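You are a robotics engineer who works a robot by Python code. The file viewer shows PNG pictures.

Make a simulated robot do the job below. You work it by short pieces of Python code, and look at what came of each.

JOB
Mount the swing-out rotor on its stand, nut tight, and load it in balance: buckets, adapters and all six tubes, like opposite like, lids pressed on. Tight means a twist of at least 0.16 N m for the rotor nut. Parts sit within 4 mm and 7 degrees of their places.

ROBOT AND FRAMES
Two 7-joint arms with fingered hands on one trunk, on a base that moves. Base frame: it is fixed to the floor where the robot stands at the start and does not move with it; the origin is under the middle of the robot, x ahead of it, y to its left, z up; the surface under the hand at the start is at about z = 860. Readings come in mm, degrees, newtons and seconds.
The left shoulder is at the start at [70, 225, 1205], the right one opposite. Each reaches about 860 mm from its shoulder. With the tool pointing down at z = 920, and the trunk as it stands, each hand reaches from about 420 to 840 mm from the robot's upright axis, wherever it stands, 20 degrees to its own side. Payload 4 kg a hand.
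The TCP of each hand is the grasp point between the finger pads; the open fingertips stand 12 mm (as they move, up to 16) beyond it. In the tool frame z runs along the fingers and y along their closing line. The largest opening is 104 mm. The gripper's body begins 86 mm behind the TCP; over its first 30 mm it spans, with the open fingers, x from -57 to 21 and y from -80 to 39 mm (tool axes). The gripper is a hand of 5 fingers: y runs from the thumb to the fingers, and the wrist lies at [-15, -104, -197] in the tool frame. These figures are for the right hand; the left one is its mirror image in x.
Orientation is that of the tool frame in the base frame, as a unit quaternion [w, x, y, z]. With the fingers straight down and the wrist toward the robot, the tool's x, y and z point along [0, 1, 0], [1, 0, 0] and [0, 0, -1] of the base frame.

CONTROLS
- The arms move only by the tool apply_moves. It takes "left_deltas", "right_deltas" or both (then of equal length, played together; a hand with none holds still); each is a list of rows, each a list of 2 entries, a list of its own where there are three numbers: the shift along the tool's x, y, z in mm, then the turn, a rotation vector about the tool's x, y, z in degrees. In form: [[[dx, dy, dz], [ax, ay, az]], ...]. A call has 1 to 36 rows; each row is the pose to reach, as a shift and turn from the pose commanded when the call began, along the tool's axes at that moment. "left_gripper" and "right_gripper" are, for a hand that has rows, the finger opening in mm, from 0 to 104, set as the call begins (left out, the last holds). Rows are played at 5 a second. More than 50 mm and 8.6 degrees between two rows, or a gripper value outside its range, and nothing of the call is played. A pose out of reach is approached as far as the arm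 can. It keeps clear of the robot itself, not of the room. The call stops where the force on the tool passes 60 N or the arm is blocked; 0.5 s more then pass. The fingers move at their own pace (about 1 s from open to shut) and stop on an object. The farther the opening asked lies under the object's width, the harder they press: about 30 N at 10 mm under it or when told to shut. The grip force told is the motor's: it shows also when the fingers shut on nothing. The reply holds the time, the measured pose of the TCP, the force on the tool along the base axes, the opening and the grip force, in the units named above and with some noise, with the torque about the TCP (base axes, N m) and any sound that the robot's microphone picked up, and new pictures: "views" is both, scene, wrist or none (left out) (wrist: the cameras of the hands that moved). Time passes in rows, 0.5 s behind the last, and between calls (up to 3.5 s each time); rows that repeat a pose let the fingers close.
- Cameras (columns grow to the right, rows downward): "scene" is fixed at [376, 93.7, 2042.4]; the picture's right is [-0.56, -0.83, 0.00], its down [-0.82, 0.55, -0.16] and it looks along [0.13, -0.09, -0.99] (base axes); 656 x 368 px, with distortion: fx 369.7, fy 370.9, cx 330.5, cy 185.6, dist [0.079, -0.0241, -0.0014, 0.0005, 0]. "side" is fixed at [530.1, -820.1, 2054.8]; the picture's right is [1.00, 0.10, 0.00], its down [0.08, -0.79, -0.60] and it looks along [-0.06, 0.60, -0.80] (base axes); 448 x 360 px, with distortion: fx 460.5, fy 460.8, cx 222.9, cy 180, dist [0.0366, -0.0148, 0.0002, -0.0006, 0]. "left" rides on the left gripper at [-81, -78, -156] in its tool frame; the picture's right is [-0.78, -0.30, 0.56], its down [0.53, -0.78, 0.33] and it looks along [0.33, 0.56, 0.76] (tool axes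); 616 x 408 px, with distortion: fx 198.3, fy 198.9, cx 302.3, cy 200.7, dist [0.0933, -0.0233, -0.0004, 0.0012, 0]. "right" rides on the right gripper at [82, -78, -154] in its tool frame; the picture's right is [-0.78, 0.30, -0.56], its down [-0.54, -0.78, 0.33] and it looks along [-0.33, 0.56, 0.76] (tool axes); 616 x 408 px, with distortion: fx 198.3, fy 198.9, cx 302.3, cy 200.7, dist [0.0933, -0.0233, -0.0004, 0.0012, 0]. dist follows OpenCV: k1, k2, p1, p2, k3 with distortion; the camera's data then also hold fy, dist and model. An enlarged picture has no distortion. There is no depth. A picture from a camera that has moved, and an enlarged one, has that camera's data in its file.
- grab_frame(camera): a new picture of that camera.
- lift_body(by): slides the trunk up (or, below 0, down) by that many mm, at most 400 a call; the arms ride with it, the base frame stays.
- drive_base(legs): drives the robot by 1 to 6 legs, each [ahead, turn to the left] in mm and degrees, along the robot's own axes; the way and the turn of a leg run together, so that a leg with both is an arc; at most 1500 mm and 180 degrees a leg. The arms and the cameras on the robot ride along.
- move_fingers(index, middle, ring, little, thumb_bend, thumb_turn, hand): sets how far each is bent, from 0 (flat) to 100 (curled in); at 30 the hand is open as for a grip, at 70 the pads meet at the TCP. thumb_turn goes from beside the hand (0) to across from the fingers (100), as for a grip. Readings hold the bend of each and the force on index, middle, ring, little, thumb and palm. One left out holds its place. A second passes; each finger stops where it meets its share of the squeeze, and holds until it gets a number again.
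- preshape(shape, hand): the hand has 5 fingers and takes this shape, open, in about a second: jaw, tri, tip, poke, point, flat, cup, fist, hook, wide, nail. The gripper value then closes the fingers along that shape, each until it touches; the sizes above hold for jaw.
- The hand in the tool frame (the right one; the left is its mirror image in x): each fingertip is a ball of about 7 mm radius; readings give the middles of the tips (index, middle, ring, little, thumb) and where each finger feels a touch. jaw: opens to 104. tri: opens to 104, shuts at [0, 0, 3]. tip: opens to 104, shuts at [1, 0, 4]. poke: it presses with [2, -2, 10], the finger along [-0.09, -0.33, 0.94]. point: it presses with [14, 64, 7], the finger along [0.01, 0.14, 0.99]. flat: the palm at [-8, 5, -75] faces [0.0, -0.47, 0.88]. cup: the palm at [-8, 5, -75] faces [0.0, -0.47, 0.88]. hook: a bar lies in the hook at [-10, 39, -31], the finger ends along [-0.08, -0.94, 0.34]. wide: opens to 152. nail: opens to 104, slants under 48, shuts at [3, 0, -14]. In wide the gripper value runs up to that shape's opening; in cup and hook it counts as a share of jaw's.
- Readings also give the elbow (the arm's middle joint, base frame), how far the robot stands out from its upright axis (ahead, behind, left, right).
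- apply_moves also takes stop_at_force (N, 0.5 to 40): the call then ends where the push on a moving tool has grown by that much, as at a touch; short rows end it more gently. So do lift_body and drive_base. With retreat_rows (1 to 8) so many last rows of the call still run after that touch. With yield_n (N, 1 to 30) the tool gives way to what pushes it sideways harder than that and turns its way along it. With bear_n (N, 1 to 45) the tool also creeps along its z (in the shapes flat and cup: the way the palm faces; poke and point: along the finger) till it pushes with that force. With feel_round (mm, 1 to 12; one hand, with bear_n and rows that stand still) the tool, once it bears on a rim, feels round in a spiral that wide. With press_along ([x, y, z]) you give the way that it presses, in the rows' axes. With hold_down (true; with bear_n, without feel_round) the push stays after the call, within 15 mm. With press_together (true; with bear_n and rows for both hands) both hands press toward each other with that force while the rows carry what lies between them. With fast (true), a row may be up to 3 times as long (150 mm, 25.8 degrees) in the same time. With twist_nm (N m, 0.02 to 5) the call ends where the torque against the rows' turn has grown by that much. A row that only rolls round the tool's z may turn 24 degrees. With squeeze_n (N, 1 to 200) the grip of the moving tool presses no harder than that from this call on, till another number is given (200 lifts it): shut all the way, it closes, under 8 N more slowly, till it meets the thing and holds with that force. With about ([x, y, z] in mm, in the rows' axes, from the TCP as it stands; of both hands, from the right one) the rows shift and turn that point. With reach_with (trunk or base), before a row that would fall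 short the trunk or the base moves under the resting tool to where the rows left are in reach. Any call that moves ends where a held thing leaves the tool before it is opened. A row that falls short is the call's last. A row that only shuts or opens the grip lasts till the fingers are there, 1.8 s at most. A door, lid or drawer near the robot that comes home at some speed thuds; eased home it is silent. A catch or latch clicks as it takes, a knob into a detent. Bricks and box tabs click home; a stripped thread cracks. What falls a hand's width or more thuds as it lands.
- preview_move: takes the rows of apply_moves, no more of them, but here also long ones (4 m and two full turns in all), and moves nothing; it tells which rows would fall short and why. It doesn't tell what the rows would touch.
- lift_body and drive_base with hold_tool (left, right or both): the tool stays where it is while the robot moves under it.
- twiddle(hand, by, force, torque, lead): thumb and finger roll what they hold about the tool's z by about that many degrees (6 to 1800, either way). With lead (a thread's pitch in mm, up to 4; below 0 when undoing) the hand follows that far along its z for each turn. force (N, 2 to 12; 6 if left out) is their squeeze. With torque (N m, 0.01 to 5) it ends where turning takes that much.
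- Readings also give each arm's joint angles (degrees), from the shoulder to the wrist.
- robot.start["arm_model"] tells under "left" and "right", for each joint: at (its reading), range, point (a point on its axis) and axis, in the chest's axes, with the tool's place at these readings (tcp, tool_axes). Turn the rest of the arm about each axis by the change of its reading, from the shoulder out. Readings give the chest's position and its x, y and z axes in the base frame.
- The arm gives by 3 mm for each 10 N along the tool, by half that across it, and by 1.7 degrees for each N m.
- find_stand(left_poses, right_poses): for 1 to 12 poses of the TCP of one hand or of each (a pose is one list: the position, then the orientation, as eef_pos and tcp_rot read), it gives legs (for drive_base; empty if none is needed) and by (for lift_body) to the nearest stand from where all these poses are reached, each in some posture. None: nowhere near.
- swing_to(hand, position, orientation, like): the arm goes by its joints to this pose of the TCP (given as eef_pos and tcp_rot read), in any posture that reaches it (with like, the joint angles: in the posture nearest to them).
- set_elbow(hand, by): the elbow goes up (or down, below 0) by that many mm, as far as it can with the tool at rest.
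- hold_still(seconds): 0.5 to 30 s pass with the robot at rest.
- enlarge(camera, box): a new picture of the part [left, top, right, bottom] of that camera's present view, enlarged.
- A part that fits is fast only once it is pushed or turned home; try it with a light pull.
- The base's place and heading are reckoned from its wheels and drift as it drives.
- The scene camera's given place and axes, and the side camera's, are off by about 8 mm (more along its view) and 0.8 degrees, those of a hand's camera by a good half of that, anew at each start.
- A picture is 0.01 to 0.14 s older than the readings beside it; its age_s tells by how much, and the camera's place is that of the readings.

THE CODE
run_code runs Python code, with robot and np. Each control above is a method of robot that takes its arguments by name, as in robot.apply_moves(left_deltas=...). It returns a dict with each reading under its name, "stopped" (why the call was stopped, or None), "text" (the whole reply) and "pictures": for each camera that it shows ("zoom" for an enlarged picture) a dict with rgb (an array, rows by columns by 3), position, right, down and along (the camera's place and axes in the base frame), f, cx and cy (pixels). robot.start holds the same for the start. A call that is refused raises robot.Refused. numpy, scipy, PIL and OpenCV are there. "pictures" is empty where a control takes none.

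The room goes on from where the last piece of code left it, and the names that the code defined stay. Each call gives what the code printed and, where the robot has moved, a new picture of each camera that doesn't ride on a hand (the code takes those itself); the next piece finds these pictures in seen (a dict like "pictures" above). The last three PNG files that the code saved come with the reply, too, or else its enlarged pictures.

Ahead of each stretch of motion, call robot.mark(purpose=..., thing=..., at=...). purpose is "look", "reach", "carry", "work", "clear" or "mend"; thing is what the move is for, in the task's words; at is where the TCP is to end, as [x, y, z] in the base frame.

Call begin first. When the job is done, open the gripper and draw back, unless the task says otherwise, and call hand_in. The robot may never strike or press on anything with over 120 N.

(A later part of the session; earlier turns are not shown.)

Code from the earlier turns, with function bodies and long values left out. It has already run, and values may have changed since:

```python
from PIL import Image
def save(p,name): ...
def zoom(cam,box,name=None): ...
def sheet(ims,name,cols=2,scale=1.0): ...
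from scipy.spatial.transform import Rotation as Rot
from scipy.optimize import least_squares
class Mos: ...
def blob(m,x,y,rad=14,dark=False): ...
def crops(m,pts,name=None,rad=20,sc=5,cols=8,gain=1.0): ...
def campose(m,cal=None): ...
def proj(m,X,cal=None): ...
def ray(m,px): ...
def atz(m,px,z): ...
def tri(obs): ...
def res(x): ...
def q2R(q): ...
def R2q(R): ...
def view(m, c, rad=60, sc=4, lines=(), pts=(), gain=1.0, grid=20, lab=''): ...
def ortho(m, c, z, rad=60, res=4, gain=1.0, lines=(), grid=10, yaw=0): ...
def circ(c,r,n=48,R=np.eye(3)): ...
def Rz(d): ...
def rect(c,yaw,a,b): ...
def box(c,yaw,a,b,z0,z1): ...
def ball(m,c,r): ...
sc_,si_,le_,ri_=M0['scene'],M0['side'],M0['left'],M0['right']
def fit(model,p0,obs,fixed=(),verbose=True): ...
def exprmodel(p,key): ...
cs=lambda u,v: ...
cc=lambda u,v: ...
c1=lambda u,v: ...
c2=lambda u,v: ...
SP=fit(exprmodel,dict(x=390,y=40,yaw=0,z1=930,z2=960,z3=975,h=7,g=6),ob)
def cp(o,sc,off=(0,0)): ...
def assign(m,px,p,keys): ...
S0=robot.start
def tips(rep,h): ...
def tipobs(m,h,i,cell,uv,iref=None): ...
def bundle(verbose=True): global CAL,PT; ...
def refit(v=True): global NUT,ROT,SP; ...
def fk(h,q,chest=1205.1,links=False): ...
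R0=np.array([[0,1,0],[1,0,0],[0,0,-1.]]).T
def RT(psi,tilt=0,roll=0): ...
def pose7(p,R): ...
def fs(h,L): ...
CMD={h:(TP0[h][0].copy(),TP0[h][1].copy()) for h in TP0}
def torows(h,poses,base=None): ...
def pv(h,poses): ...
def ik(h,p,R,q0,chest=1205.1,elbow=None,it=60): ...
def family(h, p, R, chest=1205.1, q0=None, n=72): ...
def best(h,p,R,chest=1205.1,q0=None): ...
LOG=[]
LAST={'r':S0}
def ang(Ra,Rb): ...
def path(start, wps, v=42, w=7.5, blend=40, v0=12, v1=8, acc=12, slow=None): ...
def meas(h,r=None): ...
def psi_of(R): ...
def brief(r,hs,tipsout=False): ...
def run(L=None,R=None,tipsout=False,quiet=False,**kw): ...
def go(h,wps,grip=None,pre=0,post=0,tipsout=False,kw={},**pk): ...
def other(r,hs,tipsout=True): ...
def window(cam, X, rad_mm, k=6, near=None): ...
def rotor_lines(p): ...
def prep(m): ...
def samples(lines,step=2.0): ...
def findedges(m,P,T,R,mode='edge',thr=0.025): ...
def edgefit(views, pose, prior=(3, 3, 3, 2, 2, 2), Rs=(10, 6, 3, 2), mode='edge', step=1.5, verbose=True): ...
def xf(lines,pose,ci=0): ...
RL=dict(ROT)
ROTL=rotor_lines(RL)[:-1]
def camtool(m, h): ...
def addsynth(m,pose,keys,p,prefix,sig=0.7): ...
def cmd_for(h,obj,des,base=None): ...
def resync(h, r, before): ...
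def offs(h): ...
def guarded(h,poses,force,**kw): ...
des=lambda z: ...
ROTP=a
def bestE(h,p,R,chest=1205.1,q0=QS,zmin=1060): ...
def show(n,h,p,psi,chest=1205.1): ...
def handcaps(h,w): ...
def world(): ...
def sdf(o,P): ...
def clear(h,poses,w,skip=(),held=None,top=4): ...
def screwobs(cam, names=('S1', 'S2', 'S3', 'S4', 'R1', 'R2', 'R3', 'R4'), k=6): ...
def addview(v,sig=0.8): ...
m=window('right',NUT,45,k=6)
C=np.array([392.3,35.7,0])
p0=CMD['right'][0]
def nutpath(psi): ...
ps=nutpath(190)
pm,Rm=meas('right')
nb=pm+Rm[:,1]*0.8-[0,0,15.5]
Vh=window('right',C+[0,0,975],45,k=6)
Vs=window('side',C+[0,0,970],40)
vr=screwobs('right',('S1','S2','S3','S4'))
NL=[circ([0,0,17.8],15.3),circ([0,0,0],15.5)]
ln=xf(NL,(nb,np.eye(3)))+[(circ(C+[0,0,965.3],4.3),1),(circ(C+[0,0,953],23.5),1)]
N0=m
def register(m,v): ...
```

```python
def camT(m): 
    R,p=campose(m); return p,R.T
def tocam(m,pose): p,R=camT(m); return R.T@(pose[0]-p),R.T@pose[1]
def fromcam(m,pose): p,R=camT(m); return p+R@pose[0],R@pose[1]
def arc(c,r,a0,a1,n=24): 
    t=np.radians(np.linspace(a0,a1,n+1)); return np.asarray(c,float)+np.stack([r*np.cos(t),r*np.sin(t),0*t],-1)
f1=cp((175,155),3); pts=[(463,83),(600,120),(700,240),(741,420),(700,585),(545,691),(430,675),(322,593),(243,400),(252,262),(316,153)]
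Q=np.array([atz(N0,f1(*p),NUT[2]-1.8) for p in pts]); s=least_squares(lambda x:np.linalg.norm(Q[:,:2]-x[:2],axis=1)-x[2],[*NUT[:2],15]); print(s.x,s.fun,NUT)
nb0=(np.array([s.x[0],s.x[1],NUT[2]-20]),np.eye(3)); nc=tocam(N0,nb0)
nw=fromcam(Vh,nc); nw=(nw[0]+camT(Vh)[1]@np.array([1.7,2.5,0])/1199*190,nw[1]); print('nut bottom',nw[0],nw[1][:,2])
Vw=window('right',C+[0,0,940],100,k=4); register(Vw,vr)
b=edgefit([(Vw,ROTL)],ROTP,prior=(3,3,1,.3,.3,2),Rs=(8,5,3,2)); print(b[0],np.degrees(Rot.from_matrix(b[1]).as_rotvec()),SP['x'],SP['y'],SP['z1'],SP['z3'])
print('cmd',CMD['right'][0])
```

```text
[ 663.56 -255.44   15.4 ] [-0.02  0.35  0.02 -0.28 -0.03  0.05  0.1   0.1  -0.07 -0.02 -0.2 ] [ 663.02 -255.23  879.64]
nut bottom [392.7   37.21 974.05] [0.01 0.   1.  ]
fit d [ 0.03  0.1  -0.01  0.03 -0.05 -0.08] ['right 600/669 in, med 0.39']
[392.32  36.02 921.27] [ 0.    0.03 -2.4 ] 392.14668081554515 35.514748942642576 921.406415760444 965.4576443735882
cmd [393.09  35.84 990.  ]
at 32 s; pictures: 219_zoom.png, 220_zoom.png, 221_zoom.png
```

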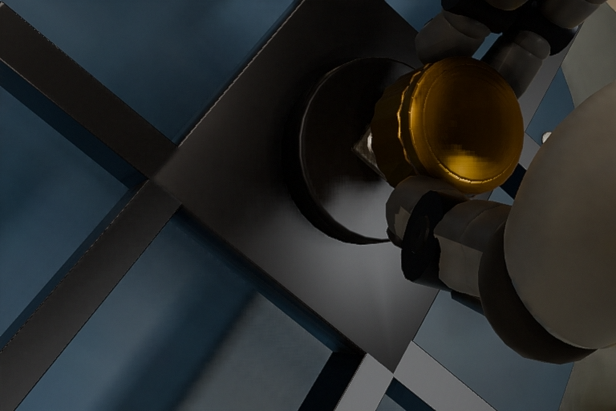

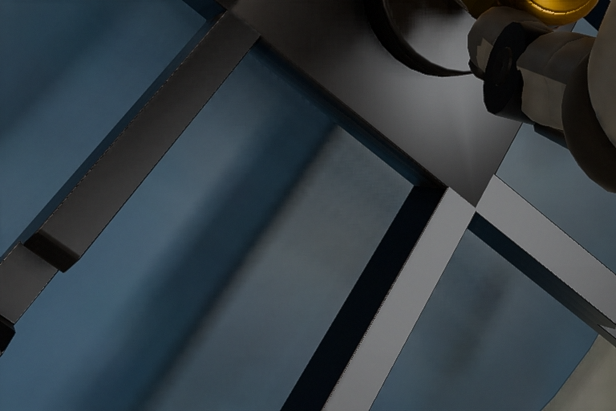

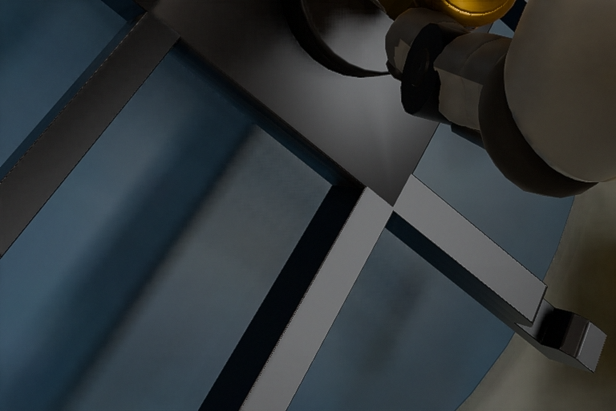

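```python
p0,Rc=CMD['right']; d=np.array([392.15,35.55,0])-[nw[0][0],nw[0][1],0]
ps=path(CMD['right'],[(p0+d+[0,0,-5],Rc),(p0+d+[0,0,-21],Rc)],v=2.5,v0=2.5,v1=2,acc=2,blend=1); print(len(ps))
r=guarded('right',ps,4,tipsout=True)
def nutnow(show=True):
    v=screwobs('right',('S1','S2','S3','S4')); m=window('right',C+[0,0,962],40,k=6)
    w=fromcam(m,nc); print('nut bottom (as first held)',w[0])
    if show: sheet([view(m,C+[0,0,962],(230,200),1.8,gain=1.7,lines=xf(NL,w)+[(circ(C+[0,0,953],23.5),1)],grid=50)],'a.png',cols=1)
    return m
m=nutnow()
```

```text
9
t 34.7 stopped: stopped in row 9 (right hand): the force on the tool changed by as much as was asked; the commanded pose now lies on the row's line, as far along as the tool got chest [0.2, -1.3, 1212.1] ['right_touch: [[6.3, 12.9, 3.7], [-6.7, 13.7, 2.5], -, -, [-1.6, -16.0, 3.4]]', "right joints allow a turn about the tool's z of: [250.0, -80.0]", "stopped in row 9 (right hand): the force on the tool changed by as much as was asked; the commanded pose now lies on the row's line, as far along as the tool got"]
  right [391.7  34.3 973.3] dp [-0.84  0.12  4.3 ] psi -170.2 dR [ 0.15  0.18 -0.18] F [-0.8, -0.1, -0.6] M [0.02, -0.02, -0.01] w 23.4 g 15.9 ff [8.8, 8.5, 0.0, 0.0, 14.2, 0.1] q [84.4, 4.2, -90.2, 80.1, 119.2, -102.8, -110.3] elb [398.0, -229.7, 1178.9]
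  tips [[8.0, 17.3, 4.3], [-8.6, 18.8, 3.0], [-25.2, -3.9, -66.3], [-37.0, -6.2, -70.9], [-0.1, -21.0, 3.2]] [62.0, 62.0, 100.0, 100.0, 61.0, 100.0]
  resync [391.29  35.54 974.4 ] short by [ 1.25 -1.36 -5.4 ]
right {'S1': [-0.7, -1.4], 'S2': [-0.9, -1.3], 'S4': [-0.1, -1.2]}
nut bottom (as first held) [391.07  34.56 957.87]
at 35 s; pictures: scene, side, a.png
```

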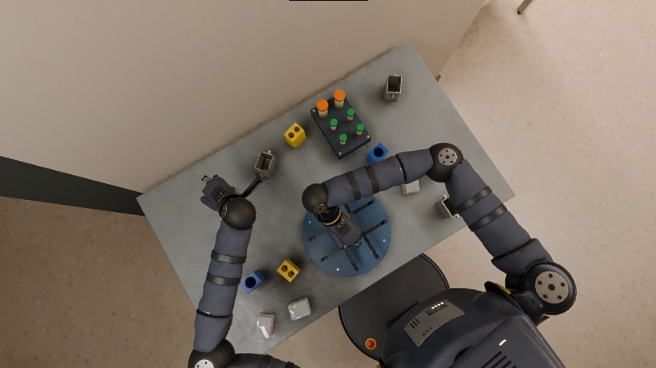

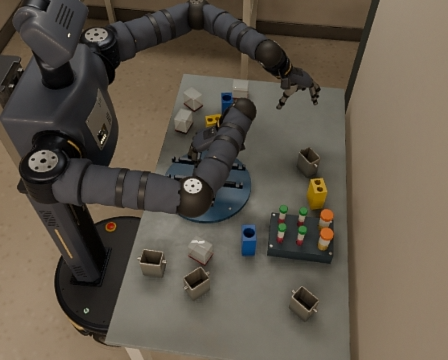

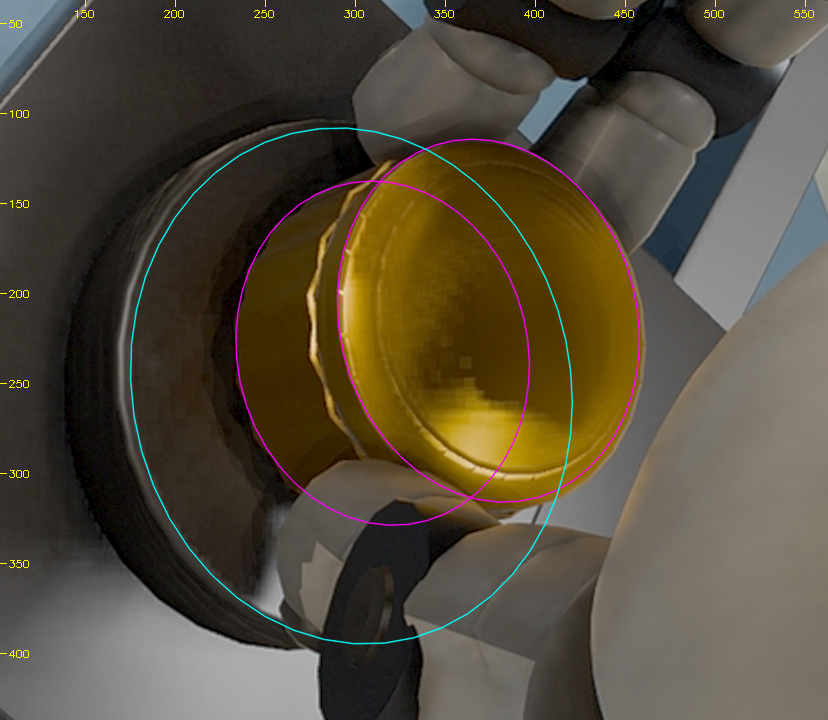

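```python
def onpath(start,poses,est):
    P=[start[0]]+[q[0] for q in poses]; Rs=[start[1]]+[q[1] for q in poses]; best=None
    for i in range(len(P)-1):
        d=P[i+1]-P[i]; t=np.clip((est-P[i])@d/max(d@d,1e-9),0,1); q=P[i]+t*d; e=np.linalg.norm(q-est)
        if best is None or e<best[0]: best=(e,q,Rot.from_rotvec(t*Rot.from_matrix(Rs[i+1]@Rs[i].T).as_rotvec()).as_matrix()@Rs[i])
    return best[1],best[2]
def guarded(h,poses,force,**kw):
    st=CMD[h]; r=run(**{'L' if h=='left' else 'R':poses},stop_at_force=force,**kw)
    if r['stopped']:
        CMD[h]=onpath(st,poses,meas(h,r)[0]); print('  resync',CMD[h][0],'short by',poses[-1][0]-CMD[h][0])
    return r
CMD['right']=(np.array([ps[-1][0][0],ps[-1][0][1],973.6]),Rc)
AB=np.array([-0.8,-0.4,0])
def turn(angles,grip=None,**kw):
    p,R=CMD['right']; rows=[[[0,0,0],[0,0,float(a)]] for a in angles]
    if grip is not None: kw['right_gripper']=grip
    r=robot.apply_moves(right_deltas=rows,about=AB.tolist(),**kw); LAST['r']=r; LOG.append({a:b for a,b in r.items() if a!='pictures'})
    pm,Rm=meas('right'); a=angles[-1]
    if r['stopped']:
        a=(psi_of(R)-psi_of(Rm)-angles[-1]/2+180)%360-180+angles[-1]/2
    R2=R@Rz(a); p2=p+R@AB-R2@AB
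    if 'bear_n' in kw: p2[2]=pm[2]
    CMD['right']=(p2,R2); brief(r,['right'],True); print('turned',a); return r
def ramp(total,step):
    n=int(np.ceil(abs(total)/step))+1; w=np.minimum(1,np.minimum(np.arange(1,n+1),np.arange(n,0,-1))*0.5); return (np.cumsum(w)/w.sum()*total).round(2).tolist()
print(pv('right',[(CMD['right'][0],RT(p)) for p in np.arange(170,-51,-20)])[:250])
robot.mark(purpose='work',thing='rotor nut',at=[392,36,970])
r=turn(ramp(220,16),bear_n=3,twist_nm=0.16)
m=nutnow()
```

```text
right hand would fall short: row 9, 10, 11, 12 (row 9: joint 6, 7 at its end (1 is at the shoulder); short by 1.0 mm and 100.0 degrees; another posture of the arm reaches the last pose; with reach_with the robot looks for a place from which the rows 
t 38.2 stopped: None chest [-0.1, -0.2, 1212.3] ['right_touch: [[5.9, 13.1, 4.1], [-7.4, 13.5, 4.0], -, -, [0.4, -15.6, 2.8]]', "right joints allow a turn about the tool's z of: [30.0, -300.0]"]
  right [394.5  34.4 971.9] dp [ 0.96 -1.13  0.  ] psi -30.3 dR [-0.04 -0.16 -0.25] F [0.1, 0.6, 2.9] M [0.0, 0.0, 0.03] w 23.2 g 15.6 ff [9.4, 7.8, 0.0, 0.0, 15.4, 0.1] q [85.8, 2.0, -95.0, 115.0, 60.3, -116.5, 138.6] elb [397.0, -213.5, 1188.9]
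  tips [[8.0, 17.3, 4.3], [-9.0, 17.9, 4.4], [-25.2, -3.9, -66.3], [-37.0, -6.2, -70.9], [-0.1, -21.0, 3.2]] [63.0, 62.0, 100.0, 100.0, 59.0, 100.0]
turned 220.0
right {'S2': [-1.3, -0.9], 'S3': [-2.5, -0.5]}
nut bottom (as first held) [393.6   36.52 957.08]
at 38 s; pictures: scene, side, a.png
```

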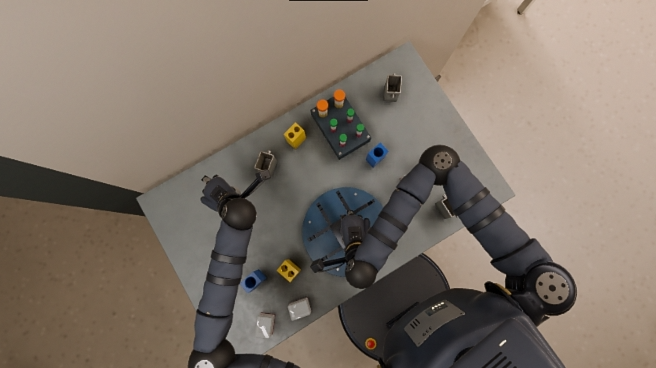

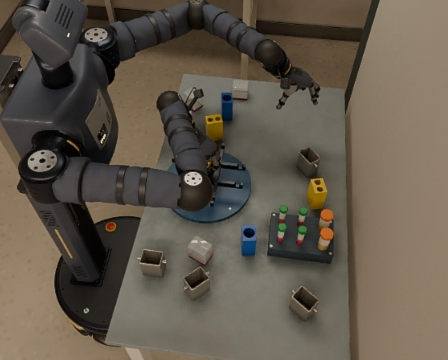

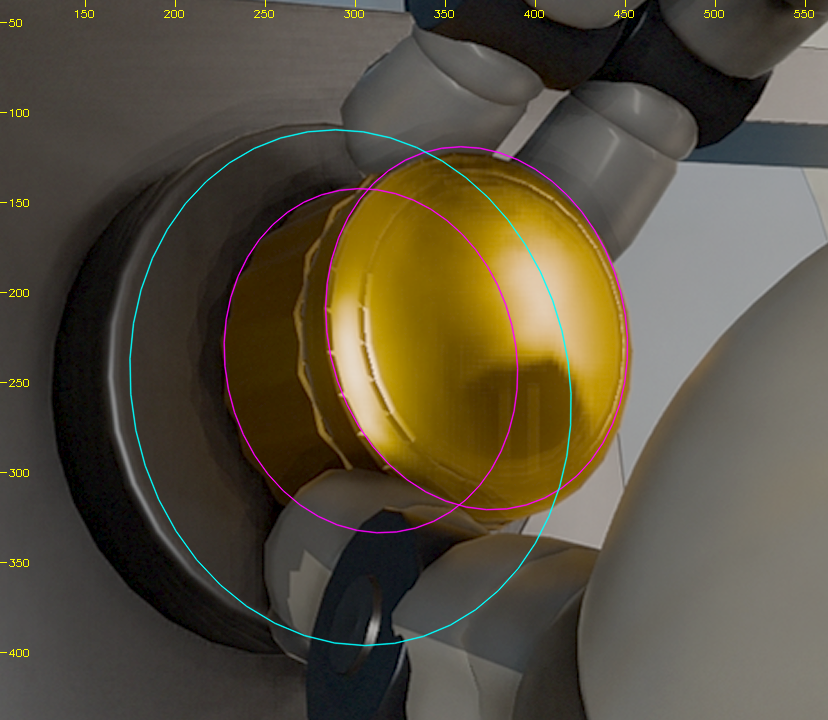

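```python
def nutgap(show=True):
    w=window('right',C+[0,0,940],95,k=4)
    b=edgefit([(w,ROTL[:-1])],ROTP,prior=(3,3,3,.3,.3,3),Rs=(12,8,5,3,2))
    m=window('right',C+[0,0,962],35,k=6); p,R=camT(m); az=np.degrees(np.arctan2(*(p-b[0])[[1,0]]))
    L=[arc([0,0,18.2],15.4,az+110,az+250)]
    n=edgefit([(m,L)],(b[0]+[0,0,35],np.eye(3)),prior=(.3,.3,4,.1,.1,.01),Rs=(14,8,4,2),step=.7)
    print('rotor',b[0],'yaw %.2f'%psi_of(b[1]@R0),'nut bottom above rotor bottom',n[0]-b[0],'hub top',RL['zh'])
    if show: sheet([view(m,C+[0,0,962],(200,170),1.6,gain=1.7,lines=xf(L+NL[1:],n)+[(circ(b[0]+[0,0,RL['zh']],23.5),1)],grid=50)],'a.png',cols=1)
nutgap()
```

```text
fit d [ 0.58  1.6   0.38  0.04 -0.11 -0.25] ['right 495/539 in, med 0.28']
fit d [-0.26 -0.06  1.3   0.   -0.01 -0.  ] ['right 48/48 in, med 0.20']
rotor [392.88  37.52 921.67] yaw -2.57 nut bottom above rotor bottom [-0.26 -0.06 36.3 ] hub top 31.564475977888833
at 38 s; pictures: a.png
```

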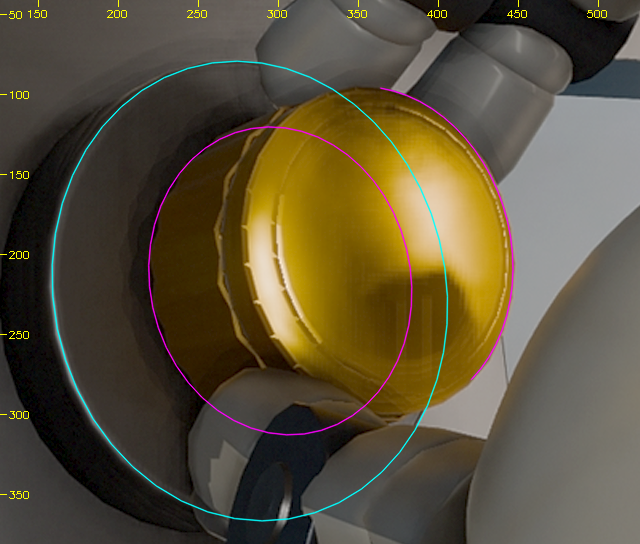

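```python
def back(total=210):
    return turn(ramp(-total,23),grip=42) if False else turn([0]+ramp(-total,23),grip=42)
r=back(220)
r=turn([0]+ramp(210,16),grip=10,bear_n=3,twist_nm=0.16)
nutgap()
```

```text
t 43.0 stopped: None chest [0.3, -0.3, 1212.2] ["right joints allow a turn about the tool's z of: [100.0, -80.0]"]
  right [392.7  34.7 972.6] dp [0.16 0.52 0.7 ] psi -169.7 dR [0.46 0.37 0.3 ] F [0.0, 0.1, 0.5] M [0.02, 0.01, -0.01] w 41.6 g 0.1 ff [0.0, 0.0, 0.1, 0.1, 0.0, 0.1] q [88.1, 4.0, -95.4, 80.0, 123.3, -99.3, -113.2] elb [400.3, -229.1, 1199.3]
  tips [[8.5, 28.3, 5.0], [-9.4, 27.5, 3.5], [-24.8, -6.8, -55.0], [-35.9, -8.6, -61.6], [0.7, -29.3, 2.7]] [54.0, 54.0, 95.0, 96.0, 54.0, 100.0]
turned -220.0
t 47.7 stopped: None chest [-0.5, -0.3, 1212.2] ['right_touch: [[7.0, 12.5, 3.1], [-6.9, 14.8, 3.2], -, -, [-1.9, -16.0, 3.2]]', "right joints allow a turn about the tool's z of: [40.0, -290.0]"]
  right [392.9  36.9 970.5] dp [-0.54  1.25  0.  ] psi -20.1 dR [ 0.38 -0.15 -0.11] F [-2.2, -0.3, 2.2] M [-0.01, 0.03, 0.07] w 23.8 g 16.0 ff [6.8, 8.0, 0.1, 0.0, 15.3, 0.1] q [81.3, 5.1, -92.3, 118.7, 51.9, -115.7, 126.8] elb [397.5, -234.1, 1164.0]
  tips [[8.5, 17.1, 3.3], [-9.1, 18.4, 4.8], [-25.2, -4.1, -66.3], [-37.8, -4.6, -70.0], [-0.9, -20.3, 3.1]] [63.0, 61.0, 100.0, 100.0, 62.0, 100.0]
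turned 210.0
fit d [-0.3  -0.57 -0.03 -0.04 -0.12 -0.48] ['right 463/536 in, med 0.38']
fit d [-0.28 -0.12  0.41  0.   -0.   -0.  ] ['right 48/48 in, med 0.20']
rotor [392.    35.35 921.26] yaw -2.80 nut bottom above rotor bottom [-0.28 -0.12 35.41] hub top 31.564475977888833
at 48 s; pictures: scene, side, a.png
```

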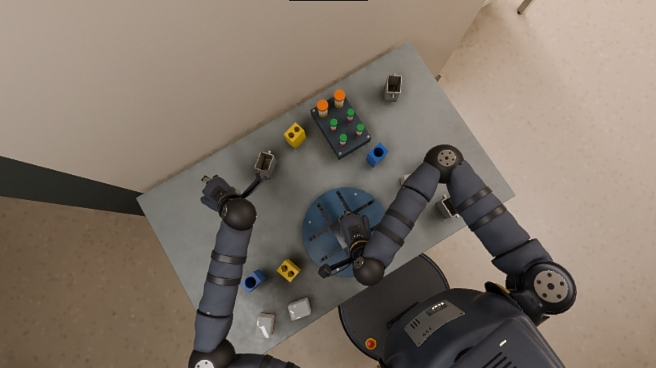

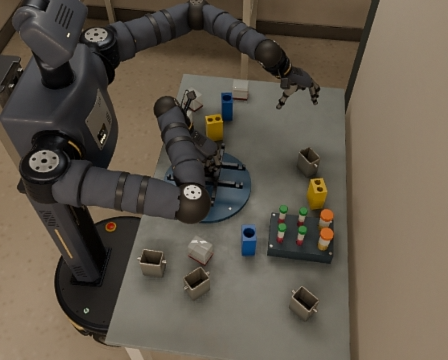

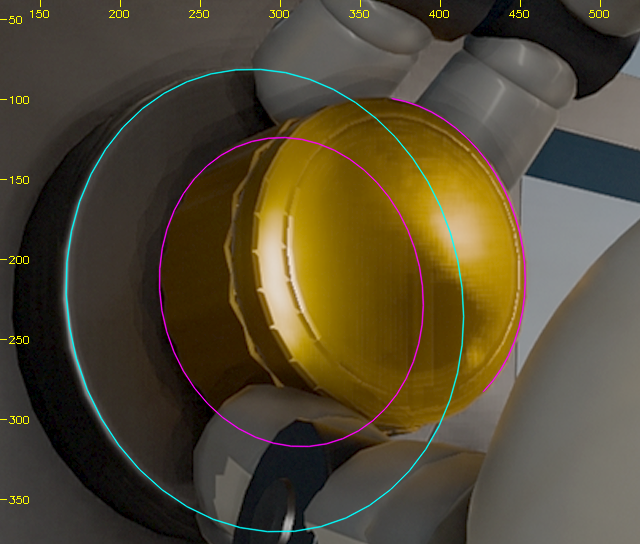

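```python
def turn(angles,grip=None,dz=0,**kw):
    p,R=CMD['right']; rows=[[[0,0,float(dz)],[0,0,float(a)]] for a in angles]
    if grip is not None: kw['right_gripper']=grip
    r=robot.apply_moves(right_deltas=rows,about=AB.tolist(),**kw); LAST['r']=r; LOG.append({a:b for a,b in r.items() if a!='pictures'})
    pm,Rm=meas('right'); a=angles[-1]
    if r['stopped']:
        a=(psi_of(R)-psi_of(Rm)-angles[-1]/2+180)%360-180+angles[-1]/2
    R2=R@Rz(a); p2=p+R@(AB+[0,0,dz])-R2@AB
    if 'bear_n' in kw: p2[2]=pm[2]
    CMD['right']=(p2,R2); brief(r,['right'],False); print('turned',a); return r
r=turn([0]+ramp(-210,23),grip=42,dz=-0.8)
r=turn([0]+ramp(210,16),grip=10,bear_n=3,twist_nm=0.16)
nutgap()
```

```text
t 51.6 stopped: None chest [0.7, -0.3, 1216.6] ["right joints allow a turn about the tool's z of: [250.0, -80.0]"]
  right [392.4  34.  969.6] dp [-0.14 -0.18 -1.7 ] psi -169.7 dR [0.29 0.35 0.3 ] F [-0.3, -0.3, 0.4] M [0.01, 0.01, 0.04] w 42.8 g 0.0 ff [0.1, 0.1, 0.0, 0.0, 0.0, 0.0] q [86.9, 4.0, -95.0, 79.8, 122.1, -99.5, -113.0] elb [398.5, -230.0, 1196.5]
turned -210.0
t 56.3 stopped: None chest [-1.8, -0.7, 1216.8] ['right_touch: [[5.8, 14.0, 2.9], [-6.9, 15.0, 3.7], -, -, [-0.9, -15.6, 2.8]]', "right joints allow a turn about the tool's z of: [40.0, -290.0]"]
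  right [392.   36.2 967.1] dp [-1.44  0.55  0.  ] psi -20.0 dR [ 0.2  -0.28  0.05] F [-0.8, -0.9, 2.6] M [-0.01, 0.02, -0.02] w 24.0 g 14.2 ff [7.4, 9.2, 0.0, 0.0, 15.6, 0.0] q [79.5, 5.3, -92.3, 118.8, 49.8, -116.2, 126.0] elb [392.9, -234.6, 1156.5]
turned 210.0
fit d [ 0.98 -0.53 -0.52 -0.03 -0.05 -0.1 ] ['right 459/525 in, med 0.39']
fit d [-0.23 -0.1  -0.43  0.   -0.   -0.  ] ['right 48/48 in, med 0.19']
rotor [393.28  35.39 920.77] yaw -2.42 nut bottom above rotor bottom [-0.23 -0.1  34.57] hub top 31.564475977888833
at 56 s; pictures: scene, side, a.png
```

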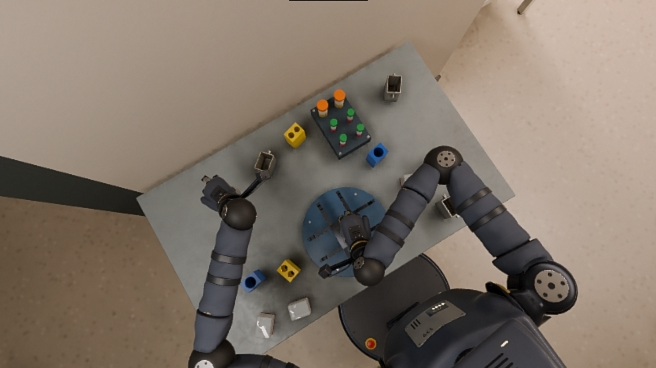

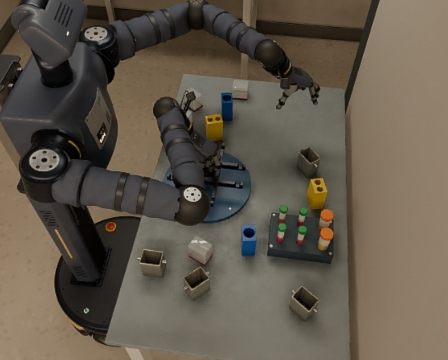

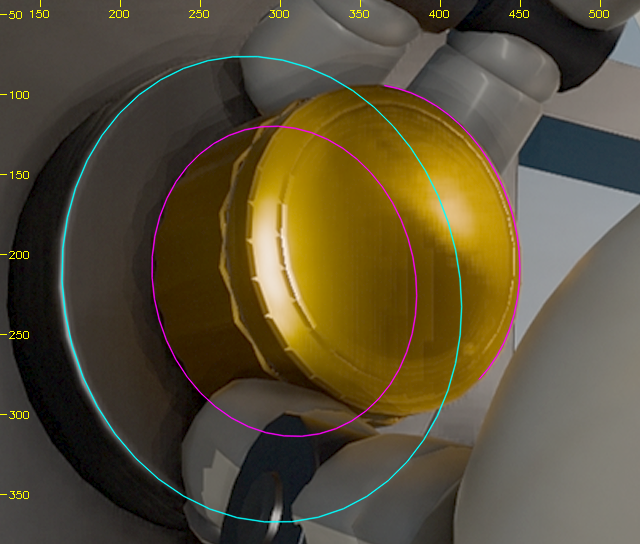

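```python
r=turn([0]+ramp(-210,23),grip=42,dz=-2.6)
r=turn([0]+ramp(210,14),grip=10,bear_n=2.5,twist_nm=0.15)
nutgap()
```

```text
t 60.0 stopped: None chest [0.9, 0.6, 1211.9] ["right joints allow a turn about the tool's z of: [100.0, -80.0]"]
  right [392.2  34.  968. ] dp [-0.34 -0.18 -1.7 ] psi -170.2 dR [-0.1   0.24 -0.18] F [0.7, -0.1, 0.1] M [0.0, 0.02, 0.01] w 42.4 g 0.1 ff [0.0, 0.1, 0.0, 0.0, 0.0, 0.0] q [88.1, 3.8, -96.0, 79.8, 123.4, -98.9, -112.9] elb [400.4, -225.1, 1197.8]
turned -210.0
t 65.0 stopped: None chest [0.1, 0.2, 1211.7] ['right_touch: [[6.2, 14.0, 3.8], [-7.0, 14.0, 3.6], -, -, [0.7, -16.5, 1.4]]', "right joints allow a turn about the tool's z of: [40.0, -290.0]"]
  right [392.7  35.1 965.4] dp [-0.74 -0.55  0.  ] psi -19.8 dR [ 0.68 -0.37  0.21] F [-0.8, -2.3, 3.2] M [0.0, -0.02, 0.02] w 23.9 g 15.8 ff [7.1, 8.3, 0.1, 0.0, 15.0, 0.1] q [80.8, 5.5, -92.6, 119.3, 51.0, -115.4, 126.8] elb [396.3, -238.8, 1156.0]
turned 210.0
fit d [ 0.    1.21  0.04 -0.07 -0.01 -0.54] ['right 458/524 in, med 0.38']
fit d [-0.18 -0.07 -1.28  0.   -0.    0.  ] ['right 48/48 in, med 0.12']
rotor [392.3   37.13 921.33] yaw -2.86 nut bottom above rotor bottom [-0.18 -0.07 33.72] hub top 31.564475977888833
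at 65 s; pictures: scene, side, a.png
```

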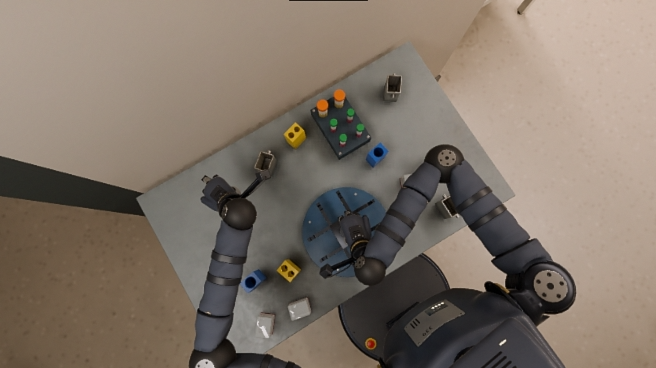

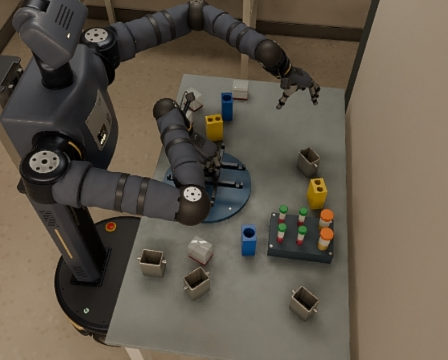

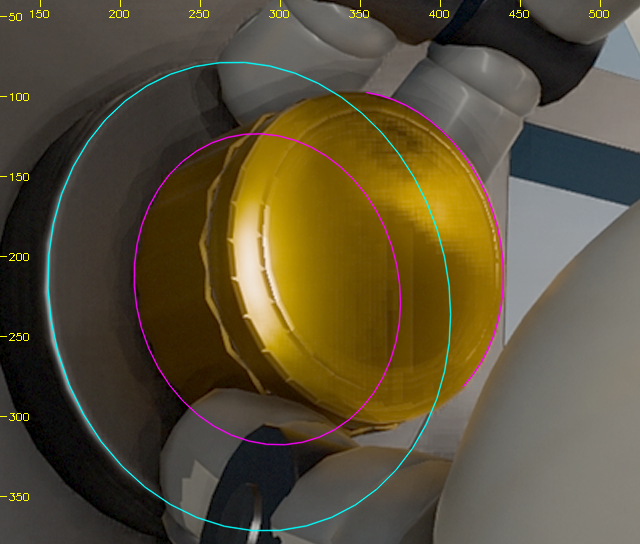

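```python
r=turn([0]+ramp(-210,23),grip=42,dz=-4.5)
r=turn([0]+ramp(210,11),grip=10,twist_nm=0.14)
nutgap()
```

```text
t 68.0 stopped: None chest [-0.4, -1.1, 1213.8] ["right joints allow a turn about the tool's z of: [250.0, -80.0]"]
  right [393.   34.8 967.6] dp [ 0.46  0.62 -2.3 ] psi -170.2 dR [ 0.31  0.19 -0.18] F [0.3, 0.7, 0.1] M [0.0, 0.0, 0.0] w 43.3 g 0.1 ff [0.0, 0.0, 0.0, 0.0, 0.1, 0.0] q [87.4, 4.1, -95.1, 80.2, 122.6, -99.2, -112.7] elb [399.5, -226.4, 1196.3]
turned -210.0
t 73.5 stopped: None chest [0.3, 0.1, 1209.3] ['right_touch: [[6.6, 12.9, 3.1], [-7.2, 13.9, 3.9], -, -, [0.5, -15.7, 3.2]]', "right joints allow a turn about the tool's z of: [40.0, -100.0]"]
  right [392.9  35.7 968.4] dp [-0.54  0.05 -1.5 ] psi -19.8 dR [-0.07  0.09  0.21] F [-1.3, -0.4, -0.7] M [0.0, -0.01, 0.0] w 22.7 g 11.3 ff [6.2, 9.1, 0.1, 0.0, 14.7, 0.0] q [94.5, 3.5, -101.5, 118.8, 62.5, -104.4, 134.2] elb [400.5, -227.9, 1233.5]
turned 210.0
fit d [-0.16  0.36 -0.36  0.08  0.02 -0.17] ['right 456/535 in, med 0.41']
fit d [-0.25 -0.08 -2.02  0.   -0.    0.  ] ['right 48/48 in, med 0.18']
rotor [392.14  36.27 920.93] yaw -2.49 nut bottom above rotor bottom [-0.25 -0.08 32.98] hub top 31.564475977888833
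at 73 s; pictures: scene, side, a.png
```

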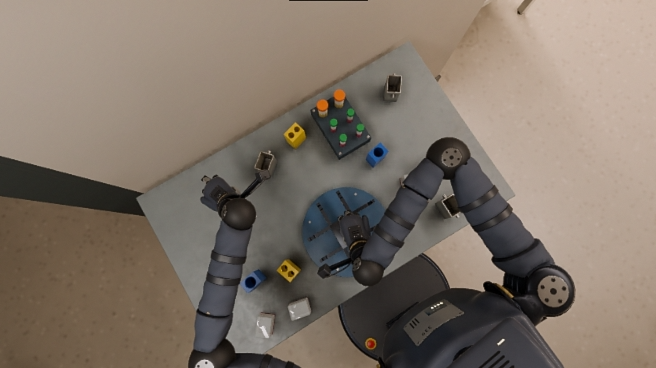

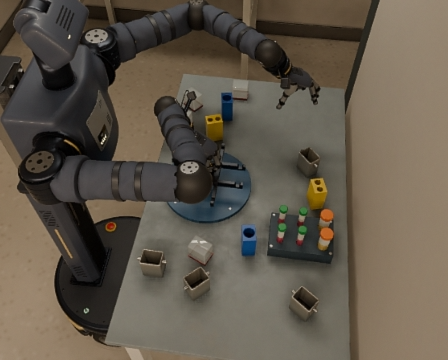

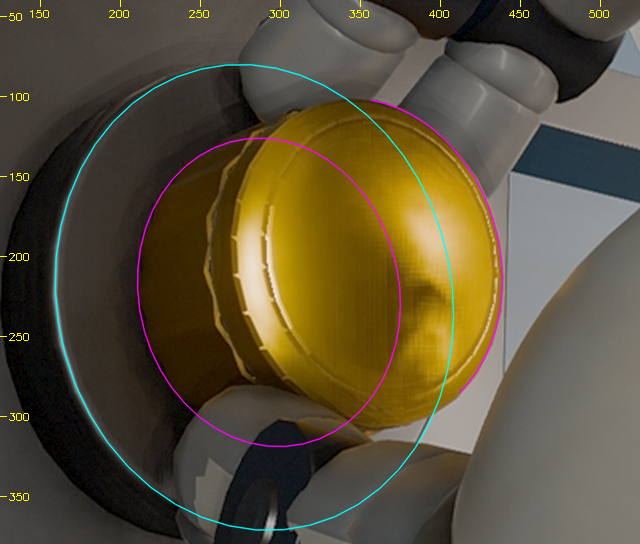

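```python
r=turn([0]+ramp(-200,23),grip=42,dz=-0.3)
r=turn([0]+ramp(200,7),grip=10,twist_nm=0.14)
nutgap()
```

```text
t 77.5 stopped: None chest [0.3, -0.7, 1202.4] ["right joints allow a turn about the tool's z of: [240.0, -90.0]"]
  right [392.   33.5 968.6] dp [-0.39 -0.74 -1.6 ] psi -180.0 dR [0.08 0.41 0.  ] F [-0.3, 0.6, -0.1] M [0.02, -0.02, 0.01] w 41.4 g 0.1 ff [0.0, 0.1, 0.0, 0.1, 0.0, 0.0] q [88.6, 6.8, -94.7, 82.1, 125.4, -94.7, -104.8] elb [399.6, -242.5, 1192.6]
turned -200.0
t 85.4 stopped: None chest [-0.2, 1.1, 1202.6] ['right_touch: [[7.0, 14.0, 3.3], [-6.6, 13.3, 3.4], -, -, [-2.2, -17.7, 3.0]]', "right joints allow a turn about the tool's z of: [40.0, -100.0]"]
  right [394.2  35.8 968.2] dp [ 0.76  0.15 -2.  ] psi -20.0 dR [-0.04  0.25  0.05] F [0.5, 0.1, -0.6] M [0.0, 0.01, 0.03] w 21.6 g 11.2 ff [5.2, 5.5, 0.0, 0.0, 10.3, 0.0] q [96.9, 3.4, -102.0, 118.9, 64.6, -103.0, 134.7] elb [398.8, -225.7, 1237.3]
turned 200.0
fit d [-1.1  -0.18  0.82  0.01 -0.01 -0.11] ['right 468/544 in, med 0.42']
fit d [ 0.13  0.09 -3.94 -0.    0.    0.  ] ['right 32/42 in, med 0.49']
rotor [391.19  35.74 922.1 ] yaw -2.43 nut bottom above rotor bottom [ 0.13  0.09 31.06] hub top 31.564475977888833
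at 85 s; pictures: scene, side, a.png
```

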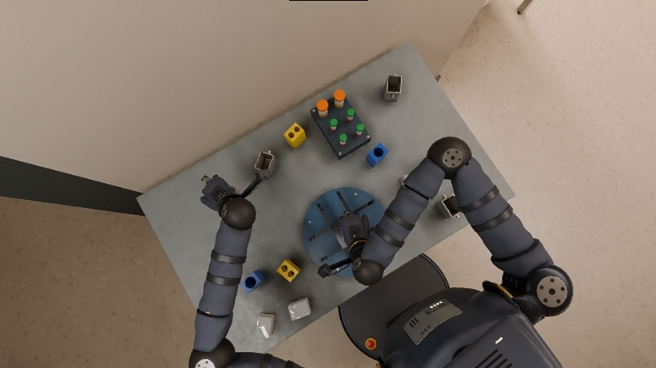

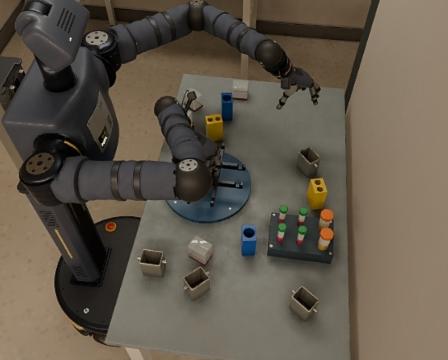

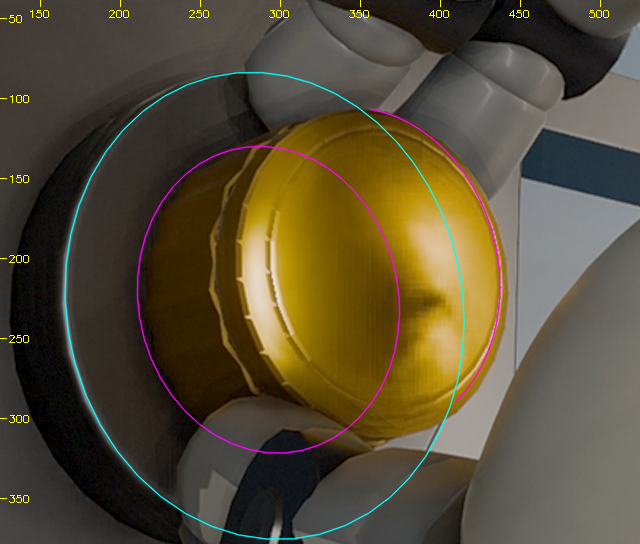

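```python
def nutgap(z0=33,show=True):
    w=window('right',C+[0,0,940],95,k=4)
    b=edgefit([(w,ROTL[:-1])],ROTP,prior=(3,3,3,.3,.3,3),Rs=(12,8,5,3,2))
    m=window('right',C+[0,0,962],35,k=6); p,R=camT(m); az=np.degrees(np.arctan2(*(p-b[0])[[1,0]]))
    L=[arc([0,0,18.2],15.4,az+110,az+250)]
    n=edgefit([(m,L)],(b[0]+[-.24,-.09,z0],np.eye(3)),prior=(.01,.01,4,.01,.01,.01),Rs=(3,2,2),step=.7)
    print('rotor',b[0],'yaw %.2f'%psi_of(b[1]@R0),'nut bottom above rotor bottom',n[0]-b[0],'hub top',RL['zh'])
    if show: sheet([view(m,C+[0,0,962],(200,170),2.5,gain=2.2,grid=50)],'a.png',cols=1)
nutgap(32.5); print(LAST['r']['right_fingertips'],LAST['r']['right_bend'])
```

```text
fit d [-1.11 -0.17  0.83  0.01 -0.02 -0.11] ['right 466/535 in, med 0.41']
fit d [-0.   -0.   -0.48  0.   -0.   -0.  ] ['right 48/48 in, med 0.17']
rotor [391.19  35.74 922.12] yaw -2.43 nut bottom above rotor bottom [-0.24 -0.09 32.02] hub top 31.564475977888833
[[8.9, 17.4, 4.3], [-7.9, 19.2, 4.1], [-24.7, -3.4, -63.9], [-36.9, -4.7, -70.2], [-0.4, -22.3, 3.4]] [62.0, 61.0, 100.0, 100.0, 61.0, 100.0]
at 85 s; pictures: a.png
```

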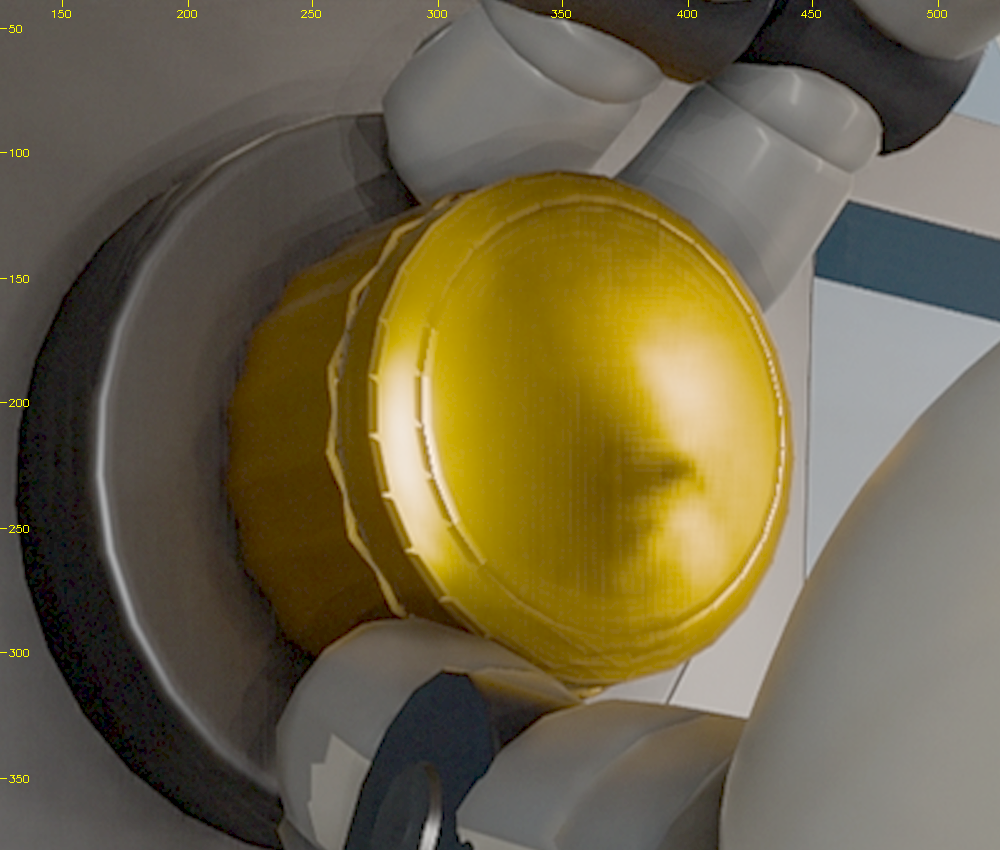

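```python
r=turn([0]+ramp(-190,23),grip=42,dz=0)
r=turn([0,0]+ramp(185,6),grip=5,squeeze_n=20,twist_nm=0.14)
nutgap(31.7,False)
sheet([np.zeros((20,20,3))],'a.png',cols=1)
```

```text
t 89.2 stopped: None chest [-0.0, -0.1, 1202.0] ["right joints allow a turn about the tool's z of: [230.0, -100.0]"]
  right [392.1  35.2 970.6] dp [-0.16  0.88  0.4 ] psi 170.0 dR [0.03 0.32 0.02] F [0.0, -1.3, 0.6] M [-0.02, 0.02, 0.0] w 42.3 g 0.0 ff [0.0, 0.0, 0.0, 0.1, 0.0, 0.0] q [86.4, 9.8, -91.3, 84.5, 123.8, -91.5, -95.5] elb [397.7, -263.9, 1182.2]
turned -190.0
t 97.6 stopped: stopped in row 34 (right hand): the torque grew by the amount asked; the commanded pose is now the measured one chest [0.8, 1.4, 1210.3] ['right_touch: [[7.0, 13.2, 3.9], [-7.5, 15.1, 3.7], -, -, [0.2, -16.1, 2.8]]', "right joints allow a turn about the tool's z of: [50.0, -90.0]", 'stopped in row 34 (right hand): the torque grew by the amount asked; the commanded pose is now the measured one']
  right [392.9  35.7 970.6] dp [-0.48 -0.01  0.4 ] psi -14.4 dR [-0.07  0.09  0.  ] F [-0.2, 0.3, 1.0] M [-0.01, 0.08, 0.12] w 20.0 g 20.0 ff [11.3, 8.4, 0.0, 0.0, 19.9, 0.0] q [93.8, 5.4, -100.6, 120.7, 59.7, -103.1, 129.0] elb [399.8, -235.3, 1227.4]
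turned 184.38075127213494
fit d [ 0.26  1.02 -0.93 -0.05 -0.   -0.1 ] ['right 515/552 in, med 0.39']
fit d [-0.  -0.  -0.4  0.  -0.  -0. ] ['right 43/48 in, med 0.53']
rotor [392.55  36.94 920.36] yaw -2.42 nut bottom above rotor bottom [-0.24 -0.09 31.3 ] hub top 31.564475977888833
at 98 s; pictures: scene, side, a.png
```

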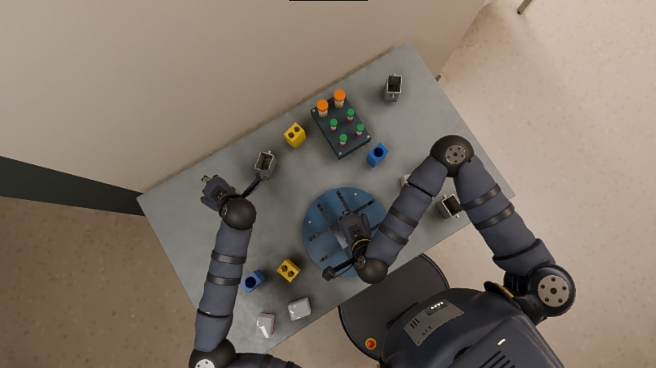

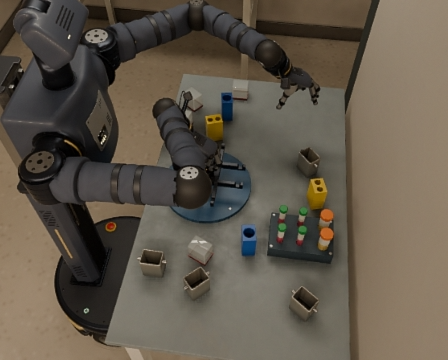

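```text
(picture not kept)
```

```python
pm,Rm=meas('right'); CMD['right']=(pm,RT(psi_of(Rm)))
r=turn(list(np.arange(2.5,30.1,2.5)),twist_nm=0.13)
print(r['text'])
```

```text
t 100.9 stopped: None chest [1.7, 1.1, 1208.5] ['right_touch: [[5.4, 10.0, 4.4], [-9.8, 15.1, 4.3], -, -, [3.5, -12.5, 2.3]]', "right joints allow a turn about the tool's z of: [20.0, -120.0]"]
  right [396.3  38.2 972.1] dp [3.14 2.88 1.5 ] psi -44.4 dR [ 0.09 -0.21  0.03] F [7.8, 6.2, 2.9] M [-0.01, -0.04, 0.13] w 21.7 g 20.1 ff [8.5, 11.1, 0.0, 0.0, 16.3, 0.1] q [94.8, -2.3, -100.9, 109.1, 74.9, -111.4, 153.9] elb [397.1, -192.9, 1235.4]
turned 30.0
time: 100.9
left_eef_pos: [655.7, 251.4, 1038.0]
left_tcp_rot: [-0.001, 0.576, 0.817, -0.001]
left_wrist_force: [-0.1, -0.7, -0.1]
left_moment: [-0.04, 0.04, 0.0]
left_gripper_width: 97.8
left_gripper_force: 0.0
left_shape: tri
left_bend: [31.0, 31.0, 95.0, 96.0, 33.0, 98.0]
left_finger forces: [0.1, 0.0, 0.0, 0.1, 0.1, 0.0]
left_fingertips: [[-8.0, 57.9, 3.1], [8.6, 57.1, 3.6], [25.2, -6.9, -55.8], [37.1, -8.6, -62.3], [-0.1, -57.7, 2.6]]
left_joint angles: [87.9, 43.5, -82.3, 90.1, 54.6, -81.1, 66.9]
left_elbow: [324.8, 439.3, 1204.2]
right_eef_pos: [396.3, 38.2, 972.1]
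right_tcp_rot: [0.0, 0.922, 0.388, 0.002]
right_wrist_force: [7.8, 6.2, 2.9]
right_moment: [-0.01, -0.04, 0.13]
right_gripper_width: 21.7
right_gripper_force: 20.1
right_shape: tri
right_bend: [66.0, 60.0, 100.0, 100.0, 60.0, 99.0]
right_finger forces: [8.5, 11.1, 0.0, 0.0, 16.3, 0.1]
right_fingertips: [[7.8, 14.2, 3.0], [-7.9, 18.3, 3.9], [-25.5, -5.3, -65.4], [-37.1, -6.2, -69.5], [5.4, -18.4, 2.2]]
right_touch: [[5.4, 10.0, 4.4], [-9.8, 15.1, 4.3], -, -, [3.5, -12.5, 2.3]]
right_joint angles: [94.8, -2.3, -100.9, 109.1, 74.9, -111.4, 153.9]
right_elbow: [397.1, -192.9, 1235.4]
right joints allow a turn about the tool's z of: [20.0, -120.0]
trunk travel left (down, up): [-704.0, 236.0]
robot x, y, heading: [3.0, -0.8, -0.2]
stands out: [726.0, 270.0, 512.0, 308.0]
chest position: [1.7, 1.1, 1208.5]
chest axes: [[1.0, 0.0001, -0.0017], [-0.0001, 1.0, -0.0014], [0.0017, 0.0014, 1.0]]
at 101 s; pictures: scene, side
```

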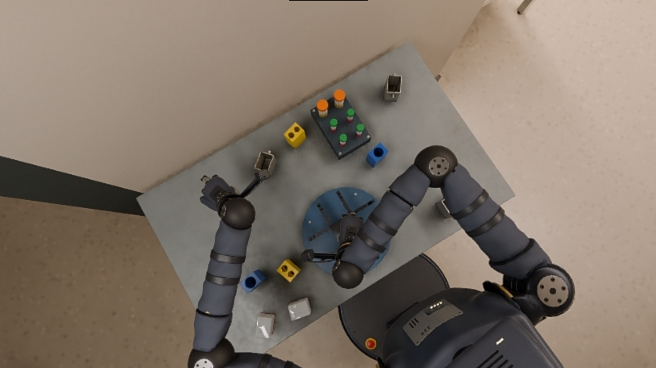

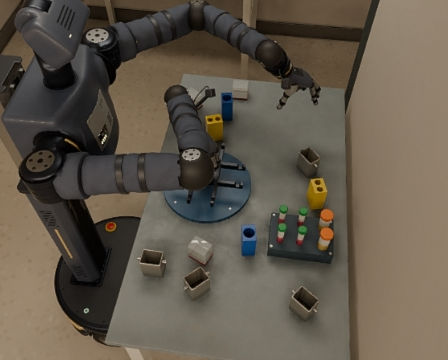

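```python
import glob,os
fl=sorted(glob.glob('*_zoom.png'),key=lambda s:int(s.split('_')[0])); print(fl[-4:]); im=Image.open(fl[-1]); print(im.info)
prev=np.array(im.convert('RGB'))
m=window('right',C+[0,0,962],35,k=6); NA=m
sheet([(255*(prev/255.)**(1/2.0)).astype(np.uint8),(255*(m.rgb/255.)**(1/2.0)).astype(np.uint8)],'a.png',cols=2,scale=1.3)
```

```text
[]
Traceback (most recent call last):
  File "code46", line 3, in <module>
    fl=sorted(glob.glob('*_zoom.png'),key=lambda s:int(s.split('_')[0])); print(fl[-4:]); im=Image.open(fl[-1]); print(im.info)
                                                                                                        ~~^^^^
IndexError: list index out of range
at 101 s; pictures: none, as the robot has not moved
```

```python
print(os.getcwd(),os.listdir('.')[:20],len(os.listdir('.')))
m=window('right',C+[0,0,962],35,k=6); NA=m
sheet([(255*(m.rgb/255.)**(1/2.0)).astype(np.uint8)],'a.png',cols=1,scale=1.6)
```

```text
/workdir/runs/start0 ['now.json', '.link', 'r.png', '.new', 'a.png', '.mark', 'c.png', '.shown', 'l.png', 'printed.txt', 'pics', 'b.png'] 12
at 101 s; pictures: a.png
```

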